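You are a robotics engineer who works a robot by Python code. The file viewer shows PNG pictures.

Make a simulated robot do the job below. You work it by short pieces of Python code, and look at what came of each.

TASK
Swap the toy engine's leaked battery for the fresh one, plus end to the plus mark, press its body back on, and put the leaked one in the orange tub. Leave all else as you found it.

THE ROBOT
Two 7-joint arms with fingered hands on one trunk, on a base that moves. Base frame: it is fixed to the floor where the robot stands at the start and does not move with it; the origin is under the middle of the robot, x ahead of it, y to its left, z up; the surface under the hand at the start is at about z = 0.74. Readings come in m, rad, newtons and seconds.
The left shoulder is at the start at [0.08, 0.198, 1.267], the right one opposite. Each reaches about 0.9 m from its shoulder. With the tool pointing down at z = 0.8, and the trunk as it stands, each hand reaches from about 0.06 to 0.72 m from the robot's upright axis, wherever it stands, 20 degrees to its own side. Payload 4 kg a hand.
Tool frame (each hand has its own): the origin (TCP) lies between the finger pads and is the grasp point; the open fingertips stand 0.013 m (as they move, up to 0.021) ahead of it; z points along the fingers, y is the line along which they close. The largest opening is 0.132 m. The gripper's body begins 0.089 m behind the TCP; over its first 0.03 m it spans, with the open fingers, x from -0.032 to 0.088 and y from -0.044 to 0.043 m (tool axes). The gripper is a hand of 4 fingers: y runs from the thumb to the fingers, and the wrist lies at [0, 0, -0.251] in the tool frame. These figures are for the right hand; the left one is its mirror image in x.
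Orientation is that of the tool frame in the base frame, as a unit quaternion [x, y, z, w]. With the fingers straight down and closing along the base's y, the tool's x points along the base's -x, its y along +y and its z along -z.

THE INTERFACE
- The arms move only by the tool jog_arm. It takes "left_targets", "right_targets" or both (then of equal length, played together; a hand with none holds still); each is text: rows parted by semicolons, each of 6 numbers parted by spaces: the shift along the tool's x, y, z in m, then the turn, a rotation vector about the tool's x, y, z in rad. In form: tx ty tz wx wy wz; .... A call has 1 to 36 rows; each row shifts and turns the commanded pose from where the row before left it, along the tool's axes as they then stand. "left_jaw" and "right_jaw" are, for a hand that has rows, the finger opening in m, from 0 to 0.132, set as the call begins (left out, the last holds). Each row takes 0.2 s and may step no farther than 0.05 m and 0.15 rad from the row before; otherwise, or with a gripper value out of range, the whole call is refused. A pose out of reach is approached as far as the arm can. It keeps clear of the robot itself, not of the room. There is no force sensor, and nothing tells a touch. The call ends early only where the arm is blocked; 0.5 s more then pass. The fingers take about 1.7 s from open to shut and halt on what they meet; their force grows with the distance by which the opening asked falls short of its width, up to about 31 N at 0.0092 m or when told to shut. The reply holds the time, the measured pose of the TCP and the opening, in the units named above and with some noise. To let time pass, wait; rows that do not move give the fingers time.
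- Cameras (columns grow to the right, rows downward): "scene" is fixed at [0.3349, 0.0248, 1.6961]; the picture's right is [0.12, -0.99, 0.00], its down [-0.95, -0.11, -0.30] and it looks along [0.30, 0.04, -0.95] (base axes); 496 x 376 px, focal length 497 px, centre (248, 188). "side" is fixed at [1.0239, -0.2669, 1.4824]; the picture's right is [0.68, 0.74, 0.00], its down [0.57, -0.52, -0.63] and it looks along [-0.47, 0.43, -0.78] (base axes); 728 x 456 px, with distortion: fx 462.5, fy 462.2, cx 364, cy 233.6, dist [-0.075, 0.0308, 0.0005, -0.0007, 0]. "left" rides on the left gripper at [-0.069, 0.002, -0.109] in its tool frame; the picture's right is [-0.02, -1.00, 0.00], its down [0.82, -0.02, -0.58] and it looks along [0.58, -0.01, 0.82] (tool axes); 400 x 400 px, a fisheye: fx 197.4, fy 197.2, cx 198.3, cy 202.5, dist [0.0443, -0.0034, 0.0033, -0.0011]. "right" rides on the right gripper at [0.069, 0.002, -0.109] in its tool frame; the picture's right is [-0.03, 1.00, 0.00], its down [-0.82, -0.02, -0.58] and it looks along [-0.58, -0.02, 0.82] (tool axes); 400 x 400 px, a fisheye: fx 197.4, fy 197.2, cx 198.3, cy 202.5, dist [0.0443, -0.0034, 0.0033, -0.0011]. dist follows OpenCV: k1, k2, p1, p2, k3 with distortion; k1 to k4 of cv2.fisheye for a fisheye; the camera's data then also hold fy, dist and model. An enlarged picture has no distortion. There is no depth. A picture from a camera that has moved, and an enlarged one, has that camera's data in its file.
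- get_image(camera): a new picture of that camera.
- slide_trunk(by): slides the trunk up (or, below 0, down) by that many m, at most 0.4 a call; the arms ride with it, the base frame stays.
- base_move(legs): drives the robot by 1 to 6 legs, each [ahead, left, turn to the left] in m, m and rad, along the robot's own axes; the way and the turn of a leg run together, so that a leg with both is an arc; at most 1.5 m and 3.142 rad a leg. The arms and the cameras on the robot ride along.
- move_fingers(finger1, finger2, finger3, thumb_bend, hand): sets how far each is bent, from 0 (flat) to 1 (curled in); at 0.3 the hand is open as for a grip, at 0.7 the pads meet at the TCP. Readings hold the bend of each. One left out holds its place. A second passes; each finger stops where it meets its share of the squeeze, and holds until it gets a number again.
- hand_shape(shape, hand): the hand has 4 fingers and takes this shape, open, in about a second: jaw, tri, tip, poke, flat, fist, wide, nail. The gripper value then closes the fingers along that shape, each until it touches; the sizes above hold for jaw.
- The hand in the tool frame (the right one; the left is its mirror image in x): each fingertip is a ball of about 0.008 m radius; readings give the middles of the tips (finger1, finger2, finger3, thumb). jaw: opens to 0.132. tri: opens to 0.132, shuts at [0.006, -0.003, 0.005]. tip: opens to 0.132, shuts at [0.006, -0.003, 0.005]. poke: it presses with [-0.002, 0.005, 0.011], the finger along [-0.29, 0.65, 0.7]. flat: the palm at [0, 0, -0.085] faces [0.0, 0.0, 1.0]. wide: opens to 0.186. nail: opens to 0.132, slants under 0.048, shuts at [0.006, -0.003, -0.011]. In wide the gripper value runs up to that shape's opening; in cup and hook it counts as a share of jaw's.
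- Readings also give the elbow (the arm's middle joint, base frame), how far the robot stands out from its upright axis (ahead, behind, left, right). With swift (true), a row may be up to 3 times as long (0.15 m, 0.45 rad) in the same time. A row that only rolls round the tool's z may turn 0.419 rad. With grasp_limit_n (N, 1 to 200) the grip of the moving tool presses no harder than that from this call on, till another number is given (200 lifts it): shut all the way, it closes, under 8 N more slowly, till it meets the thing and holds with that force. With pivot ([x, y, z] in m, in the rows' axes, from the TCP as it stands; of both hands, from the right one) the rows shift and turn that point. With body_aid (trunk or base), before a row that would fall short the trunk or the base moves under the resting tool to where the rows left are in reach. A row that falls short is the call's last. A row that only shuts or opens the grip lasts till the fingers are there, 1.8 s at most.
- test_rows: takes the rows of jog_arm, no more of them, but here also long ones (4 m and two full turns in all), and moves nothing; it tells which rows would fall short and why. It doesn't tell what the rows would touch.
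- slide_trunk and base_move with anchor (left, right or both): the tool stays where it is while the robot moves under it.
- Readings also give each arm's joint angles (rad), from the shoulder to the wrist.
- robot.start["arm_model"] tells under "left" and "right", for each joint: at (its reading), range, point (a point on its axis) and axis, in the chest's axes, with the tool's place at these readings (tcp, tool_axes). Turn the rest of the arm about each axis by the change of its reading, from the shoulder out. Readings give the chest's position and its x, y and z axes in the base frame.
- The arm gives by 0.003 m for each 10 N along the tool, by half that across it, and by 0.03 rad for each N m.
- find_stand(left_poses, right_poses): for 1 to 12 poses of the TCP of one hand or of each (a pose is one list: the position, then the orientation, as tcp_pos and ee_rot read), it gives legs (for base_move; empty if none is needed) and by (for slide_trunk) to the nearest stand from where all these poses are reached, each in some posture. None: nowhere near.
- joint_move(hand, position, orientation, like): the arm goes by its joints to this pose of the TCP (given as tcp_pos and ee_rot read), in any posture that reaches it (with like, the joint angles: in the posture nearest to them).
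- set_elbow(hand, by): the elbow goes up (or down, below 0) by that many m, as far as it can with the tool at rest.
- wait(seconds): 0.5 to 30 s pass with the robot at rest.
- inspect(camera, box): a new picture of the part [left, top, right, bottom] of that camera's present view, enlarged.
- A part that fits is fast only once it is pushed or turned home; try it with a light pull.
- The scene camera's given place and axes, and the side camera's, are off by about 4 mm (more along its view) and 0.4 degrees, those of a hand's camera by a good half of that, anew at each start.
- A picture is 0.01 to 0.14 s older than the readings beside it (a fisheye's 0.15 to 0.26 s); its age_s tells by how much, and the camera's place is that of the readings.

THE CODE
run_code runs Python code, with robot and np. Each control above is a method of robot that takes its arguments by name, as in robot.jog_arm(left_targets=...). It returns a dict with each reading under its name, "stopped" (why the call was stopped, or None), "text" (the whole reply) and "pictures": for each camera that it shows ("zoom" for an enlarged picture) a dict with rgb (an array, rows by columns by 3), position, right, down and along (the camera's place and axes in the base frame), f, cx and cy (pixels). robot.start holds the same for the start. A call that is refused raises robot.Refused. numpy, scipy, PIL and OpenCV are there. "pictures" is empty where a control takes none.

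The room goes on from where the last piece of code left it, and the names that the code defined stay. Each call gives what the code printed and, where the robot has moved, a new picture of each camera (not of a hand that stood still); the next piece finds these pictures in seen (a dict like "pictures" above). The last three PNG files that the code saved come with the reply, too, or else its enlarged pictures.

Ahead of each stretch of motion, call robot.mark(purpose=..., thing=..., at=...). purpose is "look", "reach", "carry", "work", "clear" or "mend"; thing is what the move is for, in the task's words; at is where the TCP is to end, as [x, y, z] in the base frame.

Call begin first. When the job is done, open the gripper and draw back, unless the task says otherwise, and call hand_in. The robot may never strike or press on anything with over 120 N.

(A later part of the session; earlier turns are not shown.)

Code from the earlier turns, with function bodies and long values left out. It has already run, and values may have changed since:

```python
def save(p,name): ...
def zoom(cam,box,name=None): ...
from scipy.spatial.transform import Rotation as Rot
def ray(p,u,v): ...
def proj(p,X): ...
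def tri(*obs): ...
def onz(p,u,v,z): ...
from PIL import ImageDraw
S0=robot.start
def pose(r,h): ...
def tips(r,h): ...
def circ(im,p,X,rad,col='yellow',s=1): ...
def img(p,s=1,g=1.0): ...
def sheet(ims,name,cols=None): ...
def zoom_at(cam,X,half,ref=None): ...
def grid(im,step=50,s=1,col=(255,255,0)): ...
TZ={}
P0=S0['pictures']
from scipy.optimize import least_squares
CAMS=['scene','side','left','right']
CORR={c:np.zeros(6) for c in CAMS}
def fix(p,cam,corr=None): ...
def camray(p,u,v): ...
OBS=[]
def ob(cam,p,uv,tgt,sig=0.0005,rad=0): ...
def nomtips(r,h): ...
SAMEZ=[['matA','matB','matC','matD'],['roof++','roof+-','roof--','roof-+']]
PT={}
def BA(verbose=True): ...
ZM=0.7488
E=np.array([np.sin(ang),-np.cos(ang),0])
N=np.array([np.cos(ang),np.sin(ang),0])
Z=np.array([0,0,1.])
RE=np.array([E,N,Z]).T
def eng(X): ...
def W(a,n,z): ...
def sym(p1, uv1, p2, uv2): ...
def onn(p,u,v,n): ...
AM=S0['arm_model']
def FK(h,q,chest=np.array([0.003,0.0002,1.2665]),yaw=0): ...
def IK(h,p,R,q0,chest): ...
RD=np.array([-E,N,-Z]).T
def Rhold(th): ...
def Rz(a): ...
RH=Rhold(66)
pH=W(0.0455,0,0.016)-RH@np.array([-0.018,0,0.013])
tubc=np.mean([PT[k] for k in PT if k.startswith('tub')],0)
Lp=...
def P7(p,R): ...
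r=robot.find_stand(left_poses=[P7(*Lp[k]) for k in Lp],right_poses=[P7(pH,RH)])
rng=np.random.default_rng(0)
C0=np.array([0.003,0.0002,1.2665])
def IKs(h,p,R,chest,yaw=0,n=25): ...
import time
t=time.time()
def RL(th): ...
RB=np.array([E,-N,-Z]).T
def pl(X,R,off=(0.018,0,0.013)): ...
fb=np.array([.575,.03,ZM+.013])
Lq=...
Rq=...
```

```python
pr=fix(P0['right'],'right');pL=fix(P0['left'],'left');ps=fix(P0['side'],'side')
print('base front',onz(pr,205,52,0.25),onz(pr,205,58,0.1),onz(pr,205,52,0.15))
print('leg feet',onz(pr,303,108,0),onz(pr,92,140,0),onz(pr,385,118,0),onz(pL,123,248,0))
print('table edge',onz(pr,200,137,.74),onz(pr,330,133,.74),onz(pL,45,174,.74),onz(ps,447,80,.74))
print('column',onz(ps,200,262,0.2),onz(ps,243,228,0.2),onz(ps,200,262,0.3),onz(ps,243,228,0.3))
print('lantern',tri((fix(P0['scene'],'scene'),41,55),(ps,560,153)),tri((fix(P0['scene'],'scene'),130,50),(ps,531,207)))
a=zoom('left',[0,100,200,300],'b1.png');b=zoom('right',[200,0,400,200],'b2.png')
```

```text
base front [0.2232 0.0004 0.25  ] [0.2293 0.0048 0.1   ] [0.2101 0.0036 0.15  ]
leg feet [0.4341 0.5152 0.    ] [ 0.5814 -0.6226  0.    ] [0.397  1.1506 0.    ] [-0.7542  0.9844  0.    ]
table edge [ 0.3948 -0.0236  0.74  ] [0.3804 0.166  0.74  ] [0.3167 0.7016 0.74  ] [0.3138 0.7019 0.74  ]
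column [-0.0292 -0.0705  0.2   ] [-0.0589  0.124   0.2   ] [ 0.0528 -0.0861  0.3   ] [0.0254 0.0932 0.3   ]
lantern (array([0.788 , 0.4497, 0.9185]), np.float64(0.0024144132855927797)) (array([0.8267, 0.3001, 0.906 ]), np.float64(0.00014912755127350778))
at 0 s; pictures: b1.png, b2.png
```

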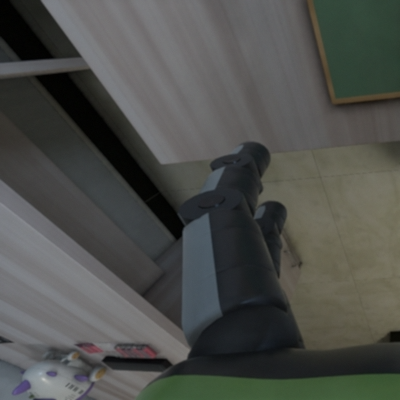

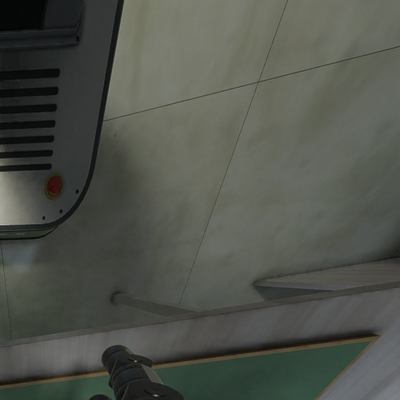

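```python
robot.mark(purpose="reach",thing="toy engine",at=[0.537,0.076,0.884])
r=robot.base_move(legs=[[0.15,0.10,0.0]]);print(r['text']);last=r
print({k:(v['position'],v['along']) for k,v in r['pictures'].items()})
```

```text
clock: 2.1
left_tcp_pos: [0.5447, 0.4852, 0.9355]
left_ee_rot: [0.0, 1.0, 0.001, -0.001]
left_finger_gap: 0.1318
left_shape: jaw
left_bend: [0.3, 0.3, 0.3, 0.3]
left_fingertips: [[-0.0185, 0.074, 0.0052], [0.018, 0.074, 0.0042], [0.0177, -0.0733, 0.0058], [-0.018, -0.0742, 0.0047]]
left_joint angles: [0.527, -0.553, 1.665, 0.927, 1.22, -2.779, 2.262]
left_elbow: [0.2943, 0.3382, 1.0849]
right_tcp_pos: [0.5339, 0.0782, 0.8857]
right_ee_rot: [0.0, 1.0, -0.002, -0.001]
right_finger_gap: 0.132
right_shape: jaw
right_bend: [0.3, 0.3, 0.3, 0.3]
right_fingertips: [[0.0185, 0.0741, 0.0053], [-0.0176, 0.0739, 0.0054], [-0.0185, -0.0741, 0.0056], [0.0183, -0.0739, 0.0049]]
right_joint angles: [-0.515, -0.487, 1.272, 1.276, 1.843, 2.862, 0.789]
right_elbow: [0.2822, -0.0641, 1.026]
trunk travel left (down, up): [-0.677, 0.163]
robot x, y, heading: [0.1431, 0.1044, -0.001]
stands out: [0.493, 0.275, 0.467, 0.314]
chest position: [0.1483, 0.1029, 1.2681]
chest axes: [[1.0, 0.0001, -0.0017], [-0.0001, 1.0, -0.001], [0.0017, 0.001, 1.0]]
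{}
at 2 s; pictures: scene, right, left, side
```

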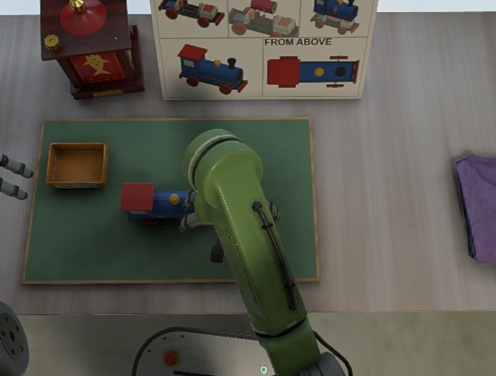

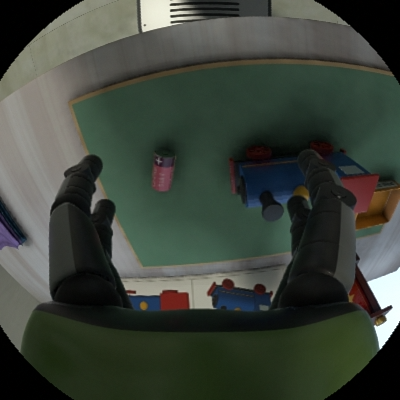

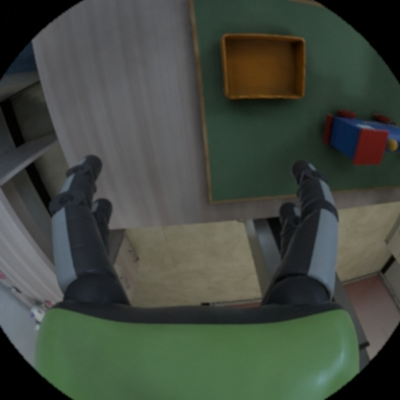

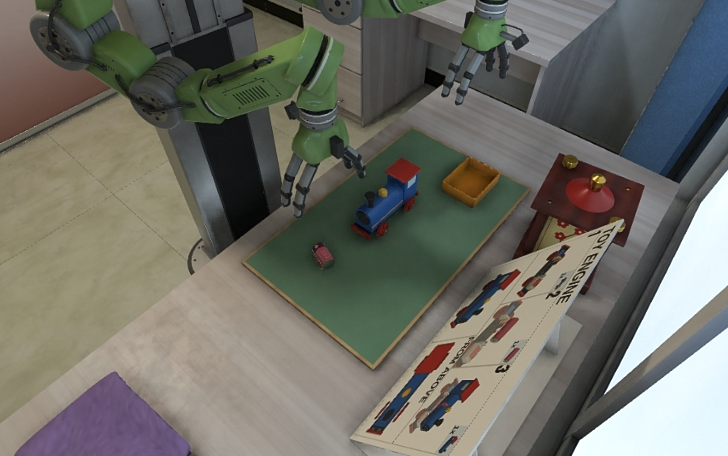

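```python
def overlay(p,pts,s=2,g=0.6,col='yellow'):
    im=img(p,s,g);d=ImageDraw.Draw(im)
    for X in pts:
        u,v=proj(p,X)[0]*s;d.line([u-5,v,u+5,v],fill=col);d.line([u,v-5,u,v+5],fill=col)
    return im
KEY=[PT[k] for k in PT]+[W(a,n,.016) for a in(.0455,-.044) for n in(.032,-.032)]+[W(-.0819,n,.023) for n in (.0237,-.0237)]
v1=zoom('right',[215,130,325,240]);v2=zoom('left',[305,90,400,185]);v3=zoom('right',[130,135,200,205]);v4=zoom('left',[195,20,320,145])
sheet([grid(overlay(fix(v,c),KEY),50,2) for v,c in ((v1,'right'),(v2,'left'),(v3,'right'),(v4,'left'))],'c1.png',2)
S1=last;ims=[]
for h in ('right','left'):
    T=nomtips(S1,h)
    for k,(a,b) in enumerate(((0,1),(2,3))):
        p=zoom_at('side',(T[a]+T[b])/2,24,P0['side']);TZ['side1',h,k]=p
        im=img(p,1,0.6);circ(im,fix(p,'side'),T[[a,b]],0.008,s=1);grid(im,50,1);ims.append(im);print(h,k,proj(fix(p,'side'),T[[a,b]]).ravel(),p['f'])
sheet(ims,'c2.png',2)
```

```text
right 0 [327.6362 179.8238 444.882  270.9786] 4340.5
right 1 [452.1807 271.0773 337.8837 165.5319] 4340.2
left 0 [439.1858 268.8039 320.7196 207.8891] 4133.1
left 1 [319.3227 198.7797 440.8655 269.2564] 4212.2
at 2 s; pictures: c1.png, c2.png
```

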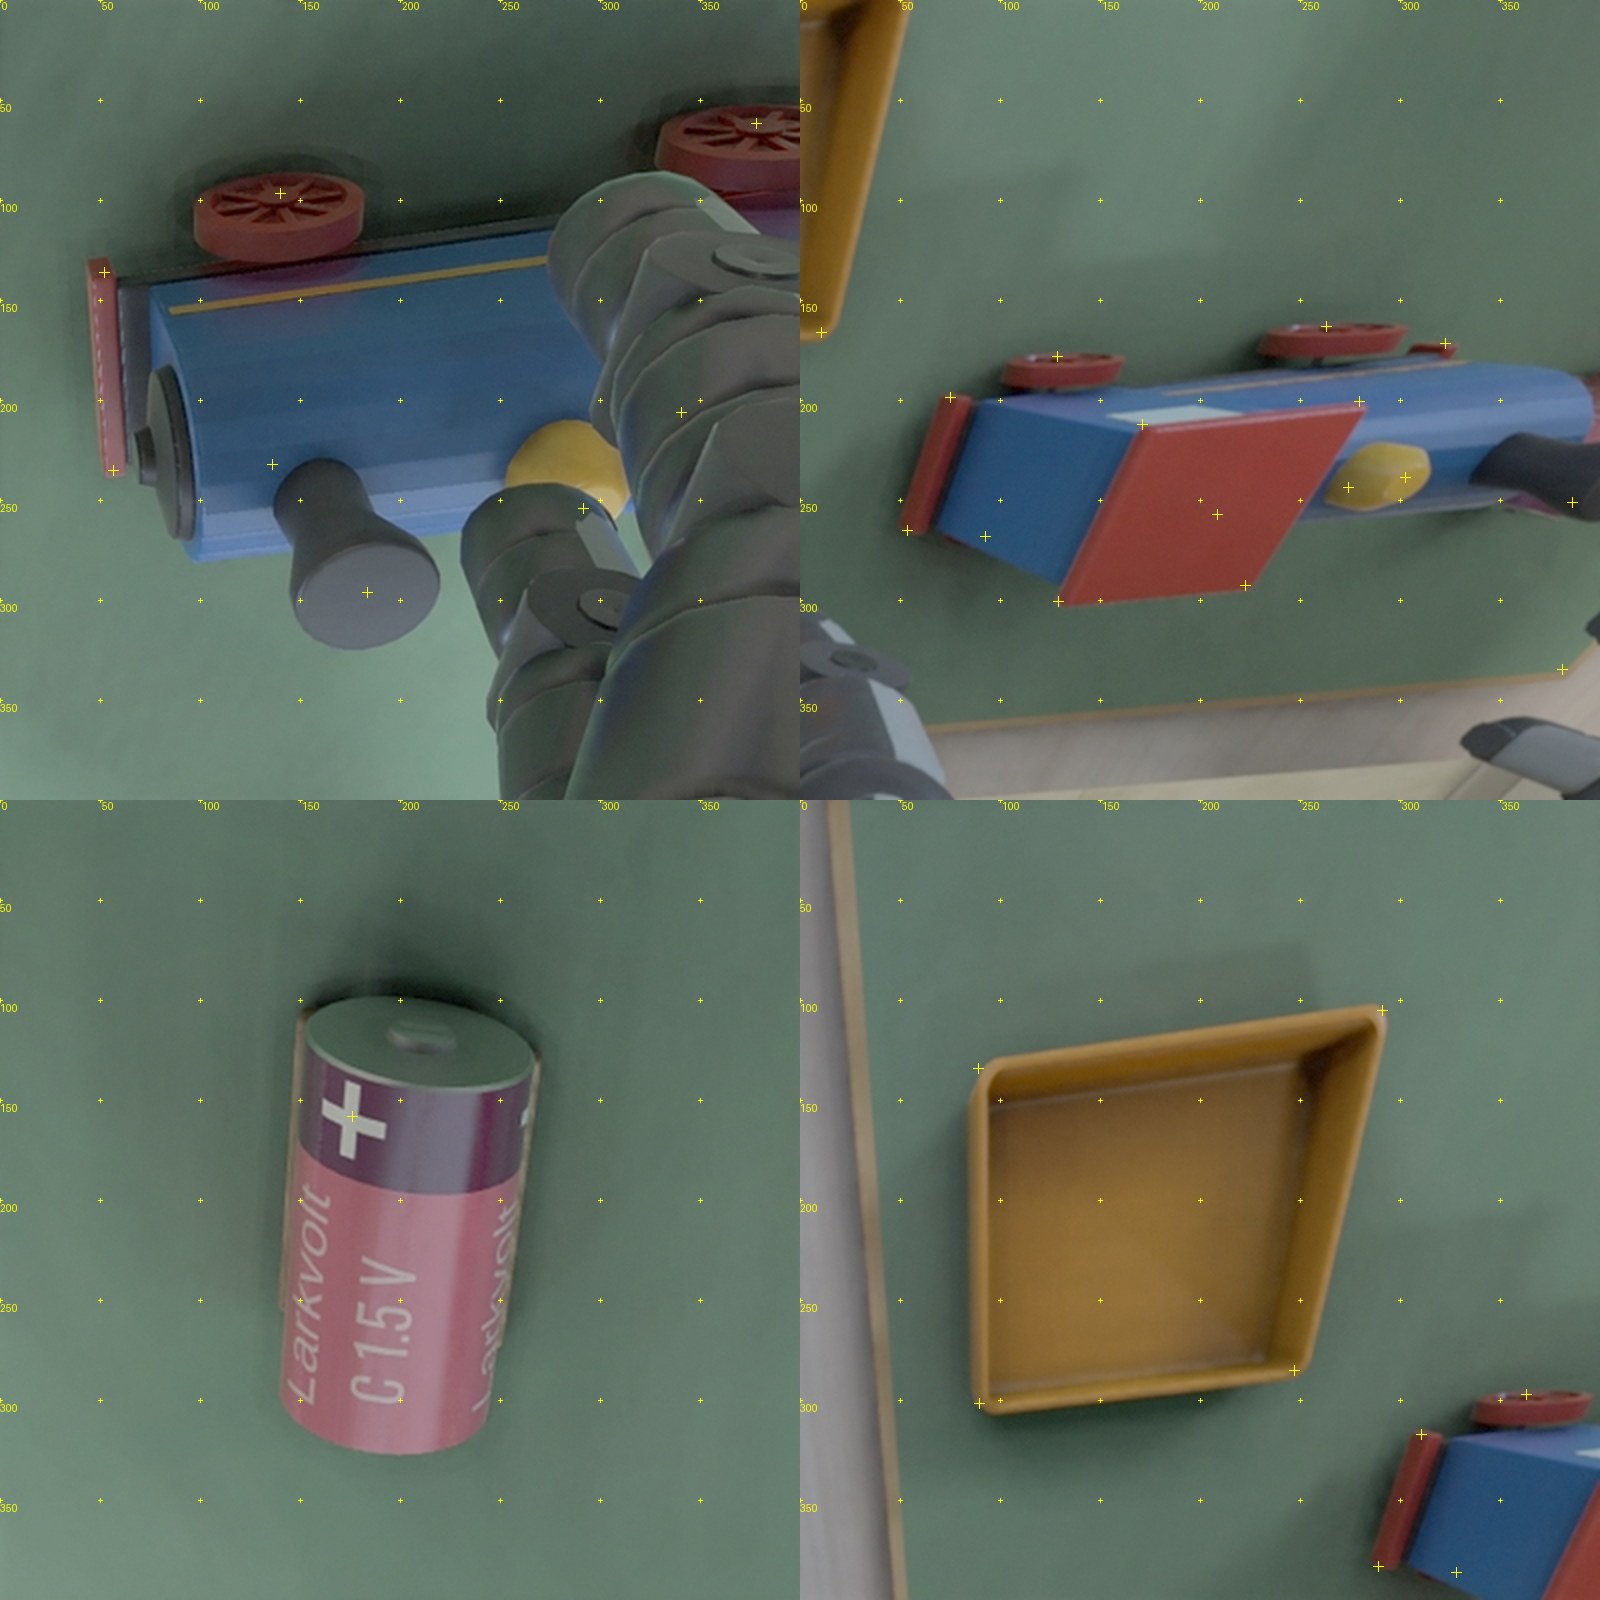

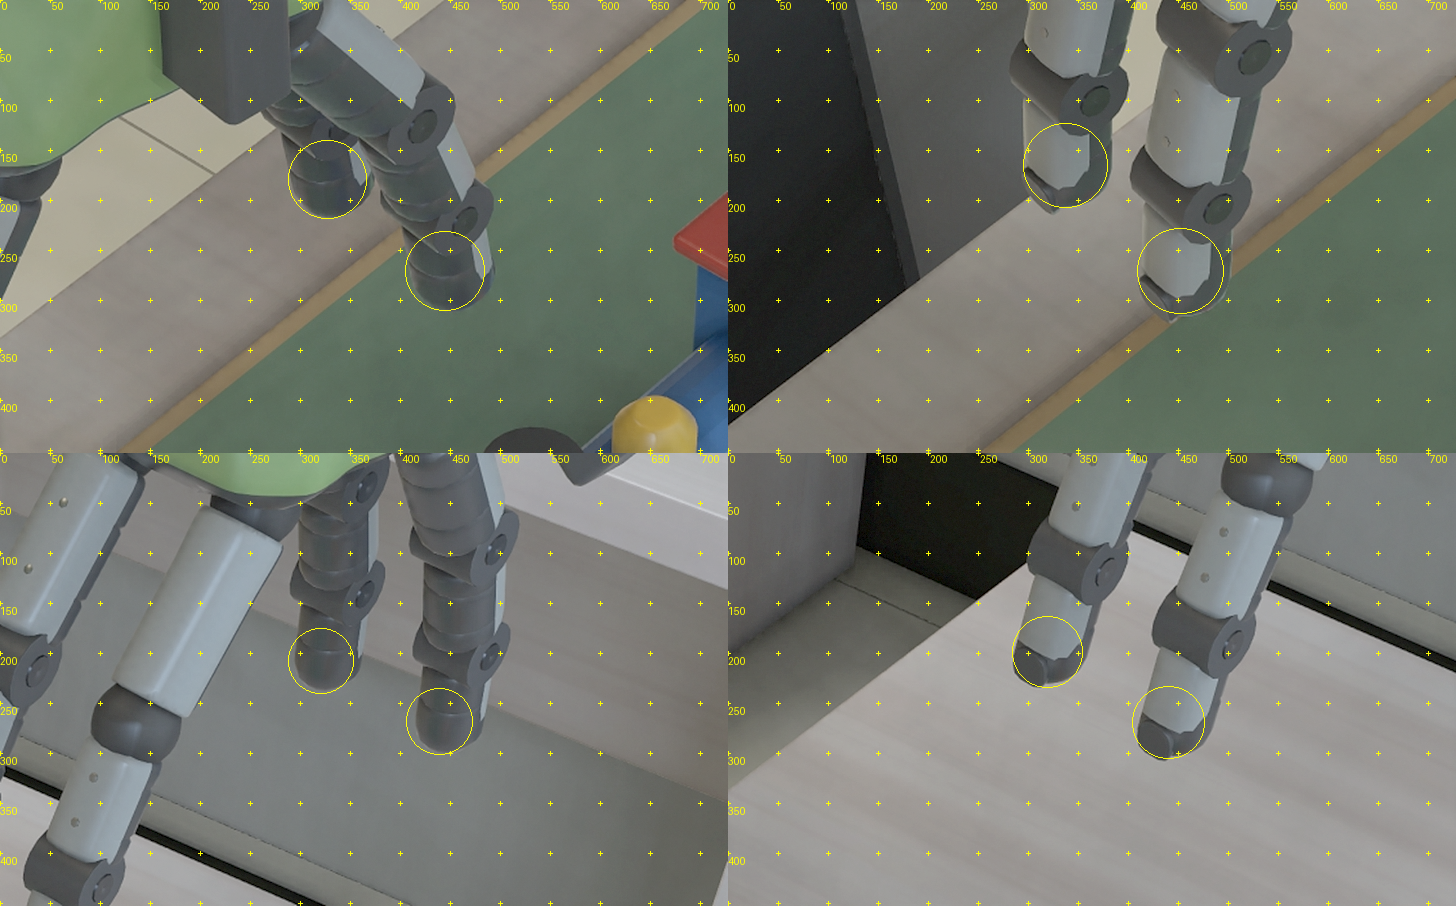

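```python
for uv,n,v,c in (((367/2,595/2),'chim',v1,'right'),((353/2,(1120-800)/2),'plus',v3,'right')): ob(c,v,uv,n,0.0004)
for uv,n in (((1146-800,429),'roof++'),((1364-800,407),'roof+-'),((1062-800,603),'roof-+')): ob('left',v2,(uv[0]/2,uv[1]/2),n,0.001)
from scipy.spatial.transform import Slerp
from scipy.interpolate import PchipInterpolator,CubicSpline
CMD={h:pose(last,h) for h in ('left','right')}
def path(h,way,n=None,step=0.035,rstep=0.125,ease=True,start=None):
    ps=[start or CMD[h]]+list(way)
    d=[max(np.linalg.norm(b[0]-a[0])/step,np.linalg.norm(Rot.from_matrix(a[1].T@b[1]).as_rotvec())/rstep,1e-3) for a,b in zip(ps,ps[1:])]
    s=np.r_[0,np.cumsum(d)]
    n=n or max(1,int(np.ceil(s[-1]*(1.15 if ease else 1))))
    t=np.arange(1,n+1)/n
    if ease and n>3: t=t-0.18*np.sin(2*np.pi*t)/(2*np.pi)
    t=np.clip(t*s[-1],0,s[-1])
    P=PchipInterpolator(s,np.array([p[0] for p in ps]))(t)
    Rs=Slerp(s,Rot.from_matrix(np.array([p[1] for p in ps])))(t).as_matrix()
    return list(zip(P,Rs))
def rows(h,L):
    p,R=CMD[h];out=[]
    for q,Q in L:
        out.append(np.r_[R.T@(q-p),Rot.from_matrix(R.T@Q).as_rotvec()]);p,R=q,Q
    return '; '.join(' '.join('%.5f'%x for x in r) for r in out)
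def test(left=None,right=None):
    kw={}
    if left: kw['left_targets']=rows('left',left)
    if right: kw['right_targets']=rows('right',right)
    print(robot.test_rows(**kw)['text'])
def report(r,hs=('left','right')):
    print('t',r['clock'],'stopped',r['stopped'])
    for h in hs:
        p,R=pose(r,h)
        print(h,'eng',eng(p),'err',(p-CMD[h][0])@RE*1000,'rot',Rot.from_matrix(R@CMD[h][1].T).as_rotvec()@RE,'gap',r[h+'_finger_gap'],'bend',r[h+'_bend'])
        print('  tips',np.array(r[h+'_fingertips']).tolist());print('  tips eng',eng(tips(r,h)).round(4).tolist(),'q',r[h+'_joint angles'])
def go(left=None,right=None,**kw):
    global last
    if left: kw['left_targets']=rows('left',left)
    if right: kw['right_targets']=rows('right',right)
    r=robot.jog_arm(**kw);last=r
    if left: CMD['left']=left[-1]
    if right: CMD['right']=right[-1]
    report(r)
    if r['stopped']: print(r['text'])
    return r
hold=pl(W(-.044,0,.016),RL(66))
preL=(hold[0]-0.035*hold[1][:,2]+[0,0,0.012],hold[1])
preR=(W(0,0,.135),RB)
Lp1=path('left',[preL],n=15);Rp1=path('right',[preR],n=15)
test(Lp1,Rp1)
for p,R in Lp1: print(eng(p),R[:,2])
```

```text
every row is in reach
left fingertips at the last pose, as now bent (base frame): [[0.64, 0.278, 0.829], [0.639, 0.292, 0.796], [0.492, 0.274, 0.796], [0.494, 0.259, 0.829]]
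right fingertips at the last pose, as now bent (base frame): [[0.504, 0.174, 0.879], [0.5, 0.209, 0.879], [0.647, 0.228, 0.88], [0.651, 0.192, 0.88]]
[-0.2742  0.0044  0.1799] [ 0.048  -0.0451 -0.9978]
[-0.2625  0.0041  0.1729] [ 0.096  -0.0973 -0.9906]
[-0.25    0.0038  0.1655] [ 0.1423 -0.1559 -0.9775]
[-0.2366  0.0035  0.1575] [ 0.1859 -0.222  -0.9572]
[-0.2222  0.0032  0.1488] [ 0.225  -0.2953 -0.9285]
[-0.2069  0.0028  0.1397] [ 0.257  -0.3744 -0.8909]
[-0.191   0.0025  0.1302] [ 0.2792 -0.4566 -0.8447]
[-0.1749  0.0021  0.1205] [ 0.2898 -0.5383 -0.7914]
[-0.159   0.0018  0.111 ] [ 0.2884 -0.6158 -0.7333]
[-0.1437  0.0014  0.1018] [ 0.2758 -0.686  -0.6733]
[-0.1293  0.0011  0.0932] [ 0.2542 -0.7472 -0.614 ]
[-0.1159  0.0008  0.0852] [ 0.2259 -0.7989 -0.5574]
[-0.1035  0.0005  0.0777] [ 0.1928 -0.8417 -0.5043]
[-0.0918  0.0003  0.0707] [ 0.1562 -0.877  -0.4544]
[-0.0805 -0.      0.064 ] [ 0.1161 -0.9061 -0.4067]
at 2 s; pictures: scene, side
```

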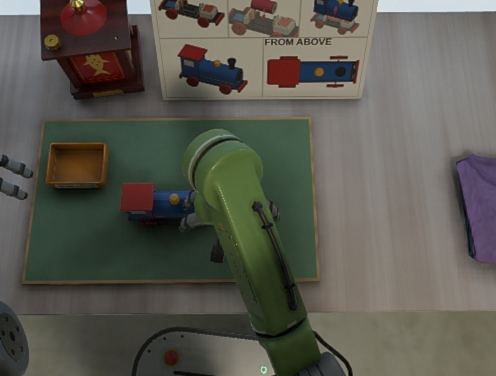

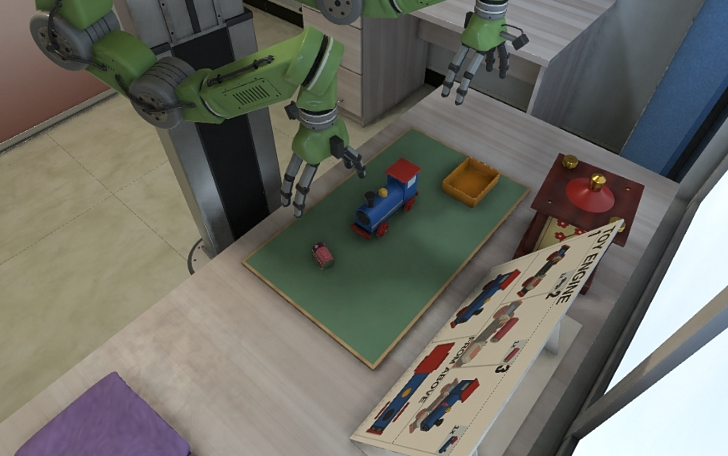

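```python
robot.mark(purpose="reach",thing="toy engine: chassis (left hand) and body (right hand)",at=W(0,0,.135).round(4).tolist())
r=go(Lp1,Rp1,right_jaw=0.066)
```

```text
t 6.2 stopped None
left eng [-0.0796 -0.0004  0.067 ] err [ 0.9343 -0.3895  3.0328] rot [ 0.004  -0.0035 -0.0015] gap 0.1318 bend [0.3, 0.3, 0.3, 0.3]
  tips [[-0.0185, 0.074, 0.0052], [0.018, 0.074, 0.0042], [0.0177, -0.0733, 0.0058], [-0.018, -0.0742, 0.0047]]
  tips eng [[-0.0673, 0.0735, 0.0821], [-0.0829, 0.0737, 0.0491], [-0.0815, -0.0736, 0.0482], [-0.0681, -0.0747, 0.0813]] q [0.593, -0.284, 0.84, 0.913, 2.087, -2.539, 0.709]
right eng [ 0.0012 -0.0006  0.1356] err [ 1.2386 -0.5619  0.6   ] rot [ 0.0026 -0.003  -0.0001] gap 0.066 bend [0.5, 0.5, 0.5, 0.5]
  tips [[0.0184, 0.0412, 0.0056], [-0.0176, 0.0407, 0.0049], [-0.0178, -0.0411, 0.0053], [0.0179, -0.0405, 0.0059]]
  tips eng [[0.0197, -0.0417, 0.1299], [-0.0164, -0.0412, 0.1305], [-0.0165, 0.0406, 0.1304], [0.0192, 0.04, 0.1299]] q [-0.705, -0.096, 1.326, 0.641, 2.244, 2.379, -0.318]
at 6 s; pictures: scene, right, left, side
```

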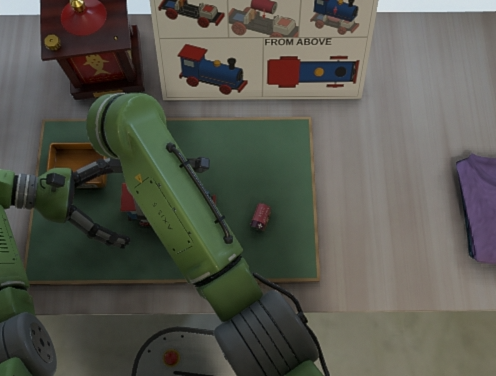

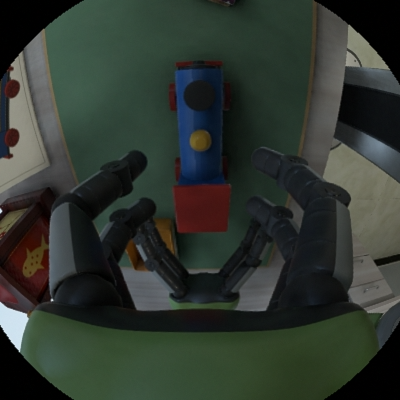

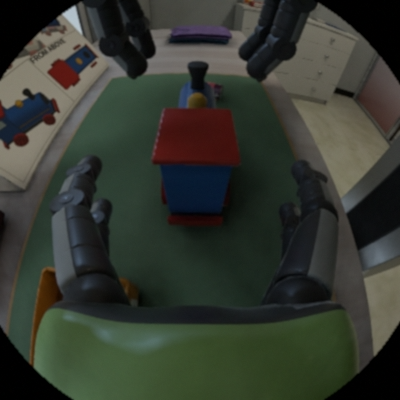

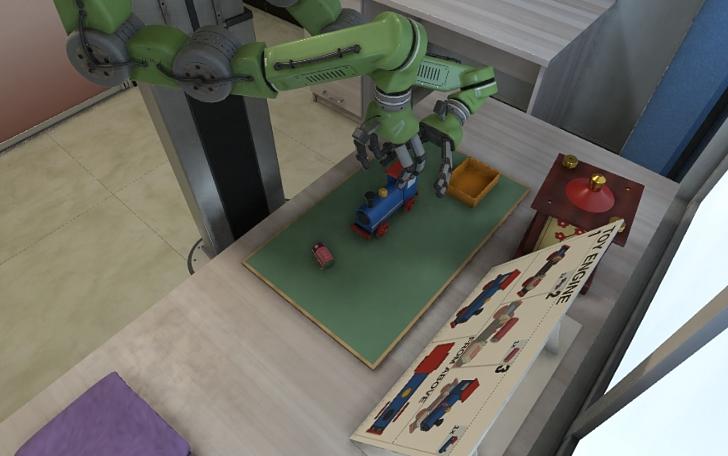

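```python
w1=zoom('right',[140,50,260,170]);w2=zoom('right',[140,125,260,245]);w3=zoom('left',[130,100,260,230]);w4=zoom('left',[155,50,245,140])
sheet([grid(overlay(fix(v,c),KEY),50,2) for v,c in ((w1,'right'),(w2,'right'),(w3,'left'),(w4,'left'))],'c1.png',2)
for i in range(4):
    r=robot.get_image(camera='left');print({k:v for k,v in r.items() if k in('left_tcp_pos','right_tcp_pos','clock')},r['pictures']['left']['position'])
```

```text
{} [0.5569 0.3493 0.9228]
{} [0.5569 0.3493 0.9228]
{} [0.5569 0.3493 0.9228]
{} [0.5569 0.3493 0.9228]
at 6 s; pictures: c1.png
```

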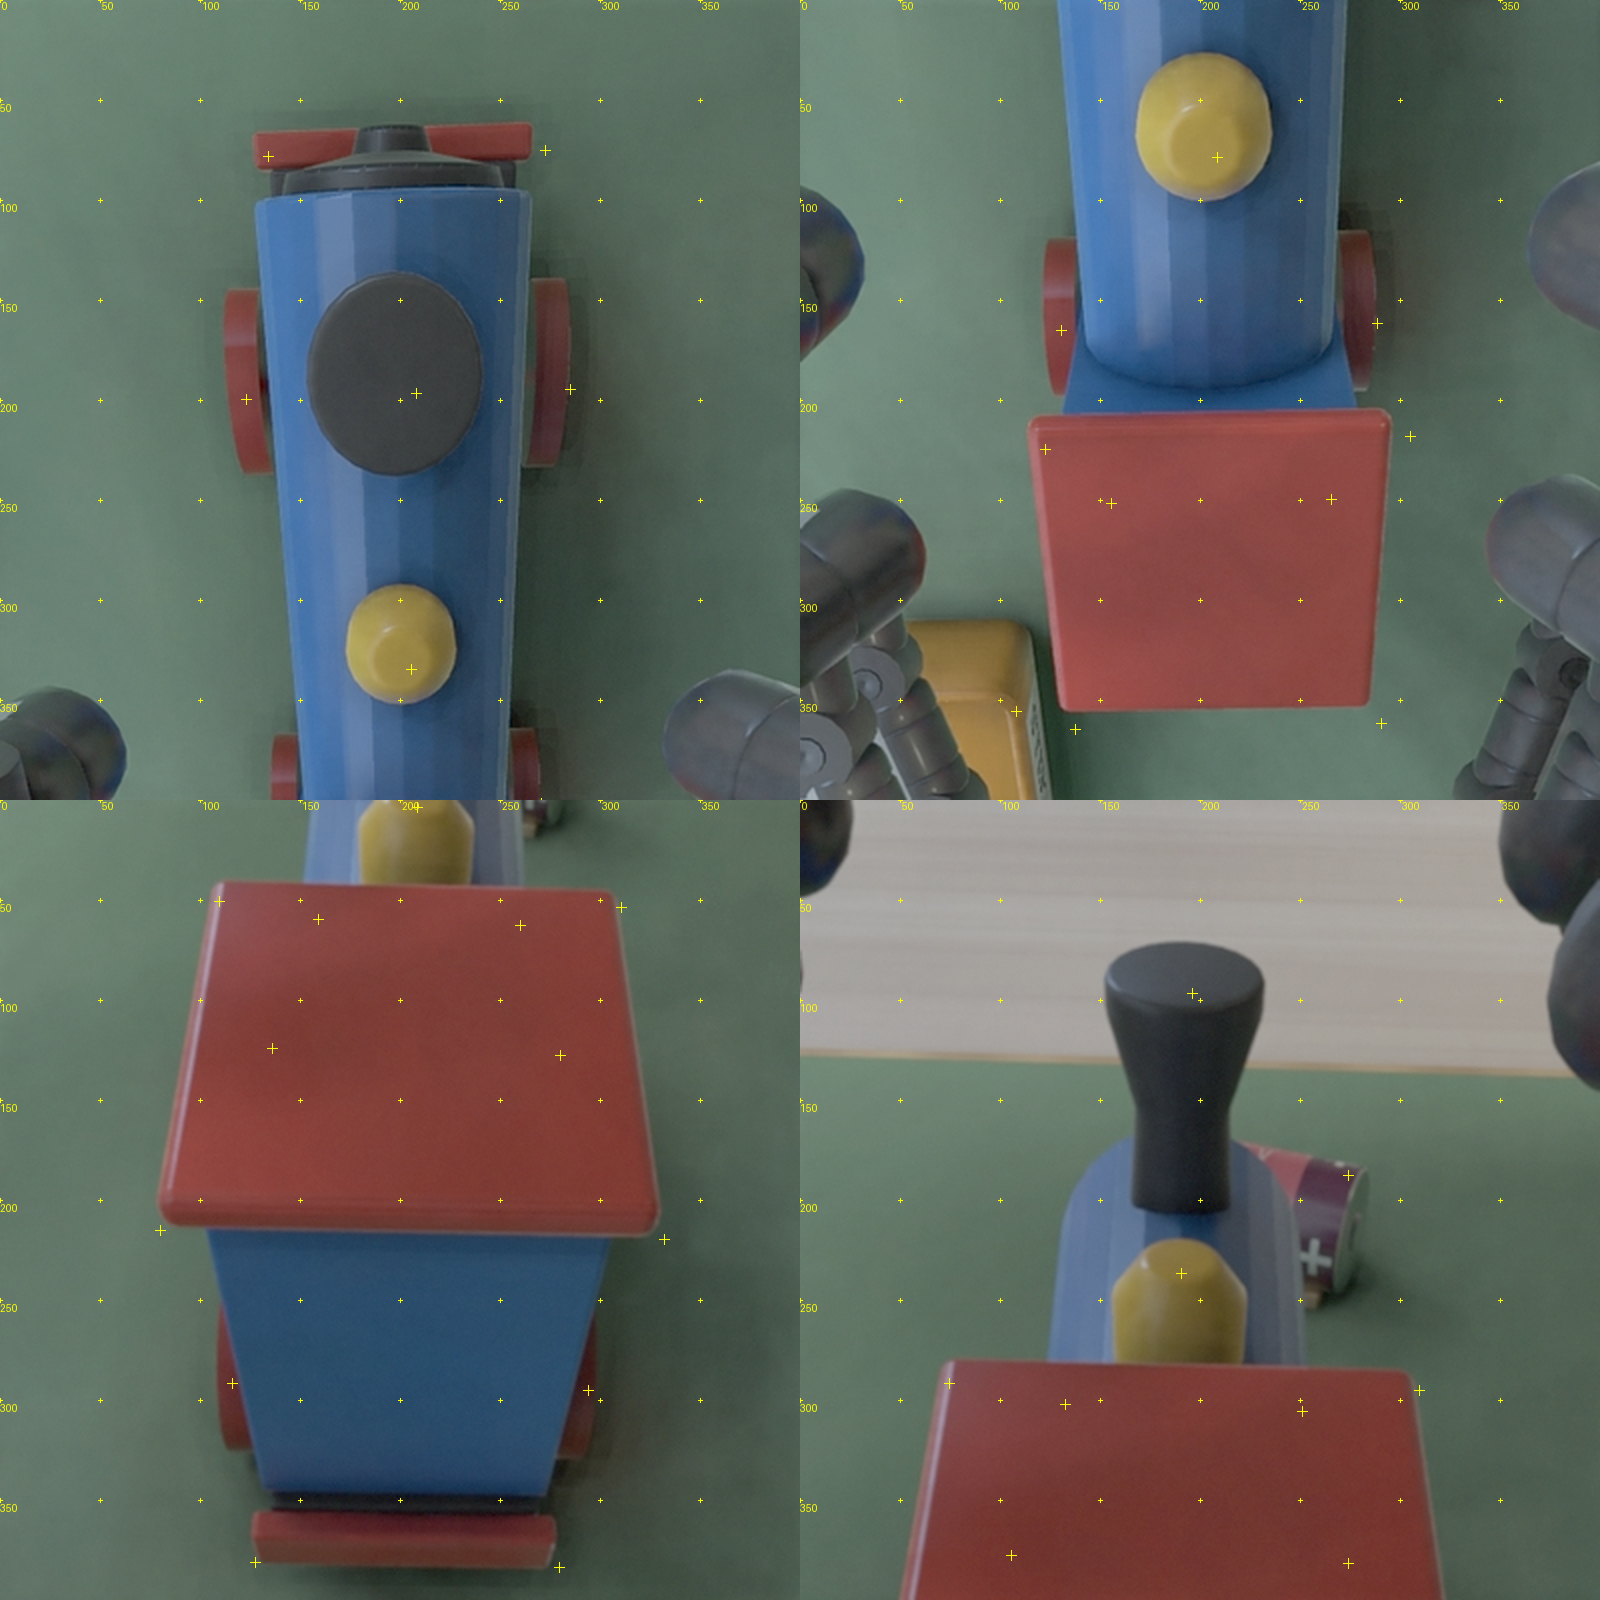

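```python
for r,pp in ((S0,P0),(S1,{'left':v2,'right':v1}),(last,{'left':w3,'right':w1})):
    for h in ('left','right'):
        p,R=pose(r,h);c=pp[h];print(h,R.T@(c['position']-p),R.T@c['along'],R.T@c['right'])
S2=last
hh=lambda x,y:((x%800)/2,(y%800)/2)
for v,c,L in ((w1,'right',[((395,374),'chim',.0004),((401,658),'dome',.0006)]),
 (w2,'right',[((1205,143),'dome',.0006),((1034,421),'roof+-',.0008),((1385,413),'roof--',.0008),((1064,708),'roof++',.0008),((1367,703),'roof-+',.0008)]),
 (w3,'left',[((219,885),'roof+-',.0008),((610,894),'roof--',.0008),((167,1197),'roof++',.0008),((652,1206),'roof-+',.0008)]),
 (w4,'left',[((1185,973),'chim',.0004),((1180,1259),'dome',.0006)])):
    for uv,n,s in L: ob(c,v,hh(*uv),n,s)
def BA(verbose=True):
    names=sorted({o[4] for o in OBS if isinstance(o[4],str)})
    sid=[(o[0],)+tuple(np.round(o[1],4)) if o[0] in('left','right') and not o[6] else None for o in OBS]
    snaps=list(dict.fromkeys(s for s in sid if s));ns=len(snaps);nn=len(names)
    x0=np.concatenate([np.concatenate([CORR[c] for c in CAMS])]+[PT.get(n,np.array([.58,.2,.77])) for n in names]+[np.zeros(6*ns)])
    ci=np.array([CAMS.index(o[0]) for o in OBS]);oo=np.array([o[1] for o in OBS]);MM=np.array([o[2] for o in OBS]);dc=np.array([o[3] for o in OBS])
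    pi=np.array([names.index(o[4]) if isinstance(o[4],str) else -1 for o in OBS]);XF=np.array([np.zeros(3) if isinstance(o[4],str) else o[4] for o in OBS])
    sg=np.array([o[5] for o in OBS]);rad=np.array([o[6] for o in OBS]);si=np.array([snaps.index(s) if s else ns for s in sid])
    def res(x):
        C=x[:24].reshape(4,6);P=x[24:24+3*nn].reshape(-1,3);S=np.vstack([x[24+3*nn:].reshape(-1,6),np.zeros(6)])
        c=C[ci]+S[si];X=np.where(pi[:,None]>=0,P[pi],XF)
        d=np.einsum('nij,nj->ni',MM,Rot.from_rotvec(c[:,:3]).apply(dc));w=X-oo-np.einsum('nij,nj->ni',MM,c[:,3:])
        e=w-d*(w*d).sum(1)[:,None]
        m=rad>0;e[m]=np.c_[np.linalg.norm(e[m],axis=1)-rad[m],np.zeros((m.sum(),2))]
        r=list((e/sg[:,None]).ravel())
        for i,cn in enumerate(CAMS):
            k=1 if i<2 else .55
            r+=list(C[i,:3]/(0.005*k))+list(C[i,3:]/(np.array([.003,.003,.005])*k))
        r+=list((S[:-1]/np.array([.002]*3+[.0008]*3)).ravel())
        for g in SAMEZ:
            z=P[[names.index(n) for n in g],2];r+=list((z-z.mean())/0.0003)
        return np.array(r)
    s=least_squares(res,x0,loss='soft_l1',f_scale=2,x_scale=0.001)
    for i,c in enumerate(CAMS): CORR[c]=s.x[6*i:6*i+6]
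    for i,n in enumerate(names): PT[n]=s.x[24+3*i:27+3*i]
    SN.update({k:v for k,v in zip(snaps,s.x[24+3*nn:].reshape(-1,6))})
    if verbose:
        print('cost',s.cost)
        for c in CAMS: print(c,CORR[c])
        for k in snaps: print(k,SN[k])
        for n in names: print(n,PT[n],eng(PT[n]))
        r=res(s.x)[:3*len(OBS)].reshape(-1,3)
        print('big',[(o[0],o[4] if isinstance(o[4],str) else 'tip',round(np.linalg.norm(e),1)) for o,e in zip(OBS,r) if np.linalg.norm(e)>2])
SN={}
T1=nomtips(S1,'right');T2=nomtips(S1,'left')
for key,L in {('side1','right',0):[(T1[0],(330,177)),(T1[1],(450,268))],('side1','right',1):[(T1[2],(458,273)),(T1[3],(341,166))],('side1','left',0):[(T2[0],(448,266)),(T2[1],(328,205))],('side1','left',1):[(T2[2],(322,199)),(T2[3],(447,270))]}.items():
    for X,uv in L: ob('side',TZ[key],uv,X,0.0015)
BA()
```

```text
left [-0.0697 -0.0003 -0.108 ] [ 0.5778 -0.0148  0.8161] [-0.0238 -0.9997 -0.0014]
right [ 0.0685  0.0029 -0.1117] [-0.5767 -0.0117  0.8168] [-0.0245  0.9997 -0.0031]
left [-0.0706  0.0005 -0.1096] [ 0.5773 -0.0176  0.8163] [-0.0246 -0.9997 -0.0041]
right [ 0.0678  0.0042 -0.1107] [-0.5786 -0.013   0.8155] [-0.0262  0.9997 -0.0026]
left [-0.0699  0.0002 -0.1068] [ 0.5759 -0.0142  0.8173] [-0.0245 -0.9997 -0.    ]
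right [ 0.0673 -0.0001 -0.1073] [-0.5788 -0.015   0.8153] [-0.0256  0.9997  0.0001]
cost 36.121517863992025
scene [ 0.0024  0.0016  0.0009 -0.0007 -0.0019  0.0058]
side [-0.0005 -0.0009 -0.0062 -0.0024  0.002  -0.0065]
left [ 0.0007  0.0013 -0.0015 -0.0008  0.0006 -0.004 ]
right [ 0.0002 -0.0025 -0.0004 -0.0029  0.0004  0.0031]
('right', np.float64(0.3188), np.float64(-0.0206), np.float64(0.996)) [ 0.0002 -0.0006 -0.     -0.0002  0.      0.0001]
('left', np.float64(0.4684), np.float64(0.384), np.float64(1.0446)) [ 0.0001  0.001  -0.0004  0.0002  0.     -0.0004]
('right', np.float64(0.4663), np.float64(0.0828), np.float64(0.9965)) [ 0.0002 -0.0007  0.0004 -0.0005  0.     -0.0001]
('left', np.float64(0.6155), np.float64(0.4855), np.float64(1.045)) [ 0.0005  0.0001 -0.0007 -0.0001 -0.0004 -0.0001]
('right', np.float64(0.5843), np.float64(0.1337), np.float64(0.9919)) [-0.0015  0.0011  0.0003  0.0018  0.0016 -0.0004]
('left', np.float64(0.5569), np.float64(0.3493), np.float64(0.9228)) [-0.0008  0.0004  0.0003  0.0003  0.0013 -0.    ]
buf+ [0.6101 0.1222 0.7724] [0.083  0.0233 0.0236]
buf- [0.5632 0.1167 0.7725] [ 0.0824 -0.0239  0.0237]
chim [0.5835 0.1478 0.8516] [0.0542 0.0002 0.1028]
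dome [0.5786 0.1871 0.8355] [0.0145 0.0003 0.0867]
matA [ 0.4785 -0.0893  0.7494] [ 0.276  -0.134   0.0006]
matB [ 0.8038 -0.0478  0.7495] [0.2761 0.1939 0.0007]
matC [0.7343 0.4968 0.7495] [-0.2729  0.1942  0.0007]
matD [0.409  0.4548 0.7495] [-0.2725 -0.1338  0.0007]
plus [0.5605 0.0283 0.7746] [ 0.1698 -0.0378  0.0258]
roof++ [0.5916 0.2809 0.8438] [-0.0768  0.0251  0.095 ]
roof+- [0.5984 0.2268 0.8438] [-0.0223  0.025   0.095 ]
roof-+ [0.542  0.2746 0.8438] [-0.0768 -0.0248  0.095 ]
roof-- [0.5489 0.2199 0.8438] [-0.0218 -0.025   0.095 ]
tub++ [0.6751 0.457  0.7811] [-0.2409  0.1303  0.0323]
tub+- [0.6887 0.3511 0.7811] [-0.1341  0.1304  0.0323]
tub-+ [0.5956 0.4473 0.7795] [-0.2414  0.0503  0.0307]
tub-- [0.6081 0.3421 0.779 ] [-0.1354  0.0493  0.0302]
big []
at 6 s; pictures: none, as the robot has not moved
```

```python
def orth(M):
    U,_,Vt=np.linalg.svd(M);return U@Vt
def camM(p): return orth(np.array([p['right'],p['down'],p['along']],float).T)
SNAP=[(S0,P0),(S1,{'left':v2,'right':v1}),(S2,{'left':w3,'right':w1})]
MT={'left':np.array([-0.069,0.002,-0.109]),'right':np.array([0.069,0.002,-0.109])}
MR={h:orth(sum(pose(r,h)[1].T@camM(pp[h]) for r,pp in SNAP)) for h in MT}
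def toolpose(r,p,h):
    a,A=pose(r,h);B=camM(p)@MR[h].T;R=orth(A+B);b=p['position']-R@MT[h]
    return (a+b)/2,R
def mount(p,h,tp):
    q=dict(p);q['position']=tp[0]+tp[1]@MT[h];q['right'],q['down'],q['along']=(tp[1]@MR[h]).T;return q
for i,o in enumerate(OBS):
    if o[0] in MT:
        h=o[0]
        for r,pp in SNAP:
            if np.linalg.norm(pp[h]['position']-o[1])<1e-4:
                tp=pose(r,h) if o[6] else toolpose(r,pp[h],h)
                q=mount(pp[h],h,tp);OBS[i]=(h,q['position'],camM(q))+o[3:]
def hz(h,box,tp=None):
    p=zoom(h,box);q=mount(p,h,tp or toolpose(last,p,h));q2=fix(q,h);q2['raw']=q;return q2
BA()
ims=[]
for v,c in ((w1,'right'),(w2,'right'),(w3,'left'),(w4,'left')):
    q=fix(mount(v,c,toolpose(S2,v,c)),c);ims.append(overlay(q,[PT[k] for k in PT]+KEY[-6:]))
sheet(ims,'c1.png',2)
for h,v in (('left',w3),('right',w1)): print(h,eng(toolpose(S2,v,h)[0]),eng(CMD[h][0]))
```

```text
cost 30.870505790902374
scene [ 0.0026  0.0019  0.0009 -0.0009 -0.0017  0.0056]
side [-0.0006 -0.0004 -0.0062 -0.003   0.0015 -0.006 ]
left [ 0.001   0.0021 -0.0011  0.0011 -0.0003 -0.0036]
right [ 0.0009 -0.0023 -0.0006 -0.0019  0.0021  0.0018]
('right', np.float64(0.3186), np.float64(-0.0211), np.float64(0.9947)) [ 0.0006 -0.001  -0.0001 -0.0004 -0.0002  0.0002]
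('left', np.float64(0.4681), np.float64(0.3851), np.float64(1.0451)) [-0.0001  0.0004 -0.0005 -0.      0.0001 -0.0003]
('right', np.float64(0.4657), np.float64(0.0817), np.float64(0.9957)) [ 0.0004 -0.0007  0.0003 -0.0006 -0.0002  0.0003]
('left', np.float64(0.6147), np.float64(0.4863), np.float64(1.0447)) [ 0.0002  0.0004 -0.0002  0.0001 -0.0001 -0.0002]
('right', np.float64(0.5833), np.float64(0.1327), np.float64(0.9927)) [-0.0009  0.      0.0001  0.0002  0.001   0.0003]
('left', np.float64(0.5576), np.float64(0.3506), np.float64(0.9228)) [-0.0004 -0.0003 -0.0001 -0.0004  0.0009 -0.0002]
buf+ [0.6099 0.122  0.7729] [0.0831 0.0231 0.0241]
buf- [0.563  0.1166 0.7729] [ 0.0825 -0.0241  0.0241]
chim [0.5832 0.1474 0.8522] [ 0.0545 -0.0002  0.1034]
dome [0.5782 0.1869 0.836 ] [ 0.0147 -0.0001  0.0872]
matA [ 0.4787 -0.0893  0.7501] [ 0.276  -0.1339  0.0013]
matB [ 0.8035 -0.0478  0.7502] [0.2762 0.1936 0.0014]
matC [0.7341 0.4963 0.7502] [-0.2724  0.1939  0.0014]
matD [0.4095 0.4539 0.7503] [-0.2716 -0.1335  0.0015]
plus [0.5603 0.0281 0.7753] [ 0.1699 -0.038   0.0265]
roof++ [0.5913 0.2809 0.8443] [-0.0768  0.0249  0.0955]
roof+- [0.5981 0.2267 0.8443] [-0.0223  0.0248  0.0955]
roof-+ [0.5418 0.2745 0.8443] [-0.0768 -0.0251  0.0955]
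roof-- [0.5486 0.2198 0.8443] [-0.0217 -0.0253  0.0955]
tub++ [0.6749 0.4567 0.7815] [-0.2407  0.1301  0.0327]
tub+- [0.6885 0.3508 0.7815] [-0.1338  0.1301  0.0327]
tub-+ [0.5955 0.4471 0.7798] [-0.2411  0.0501  0.031 ]
tub-- [0.6079 0.3418 0.7794] [-0.1352  0.0491  0.0306]
big []
left [-0.0784 -0.0013  0.067 ] [-0.0805 -0.      0.064 ]
right [0.0004 0.0005 0.1348] [0.    0.    0.135]
at 6 s; pictures: c1.png
```

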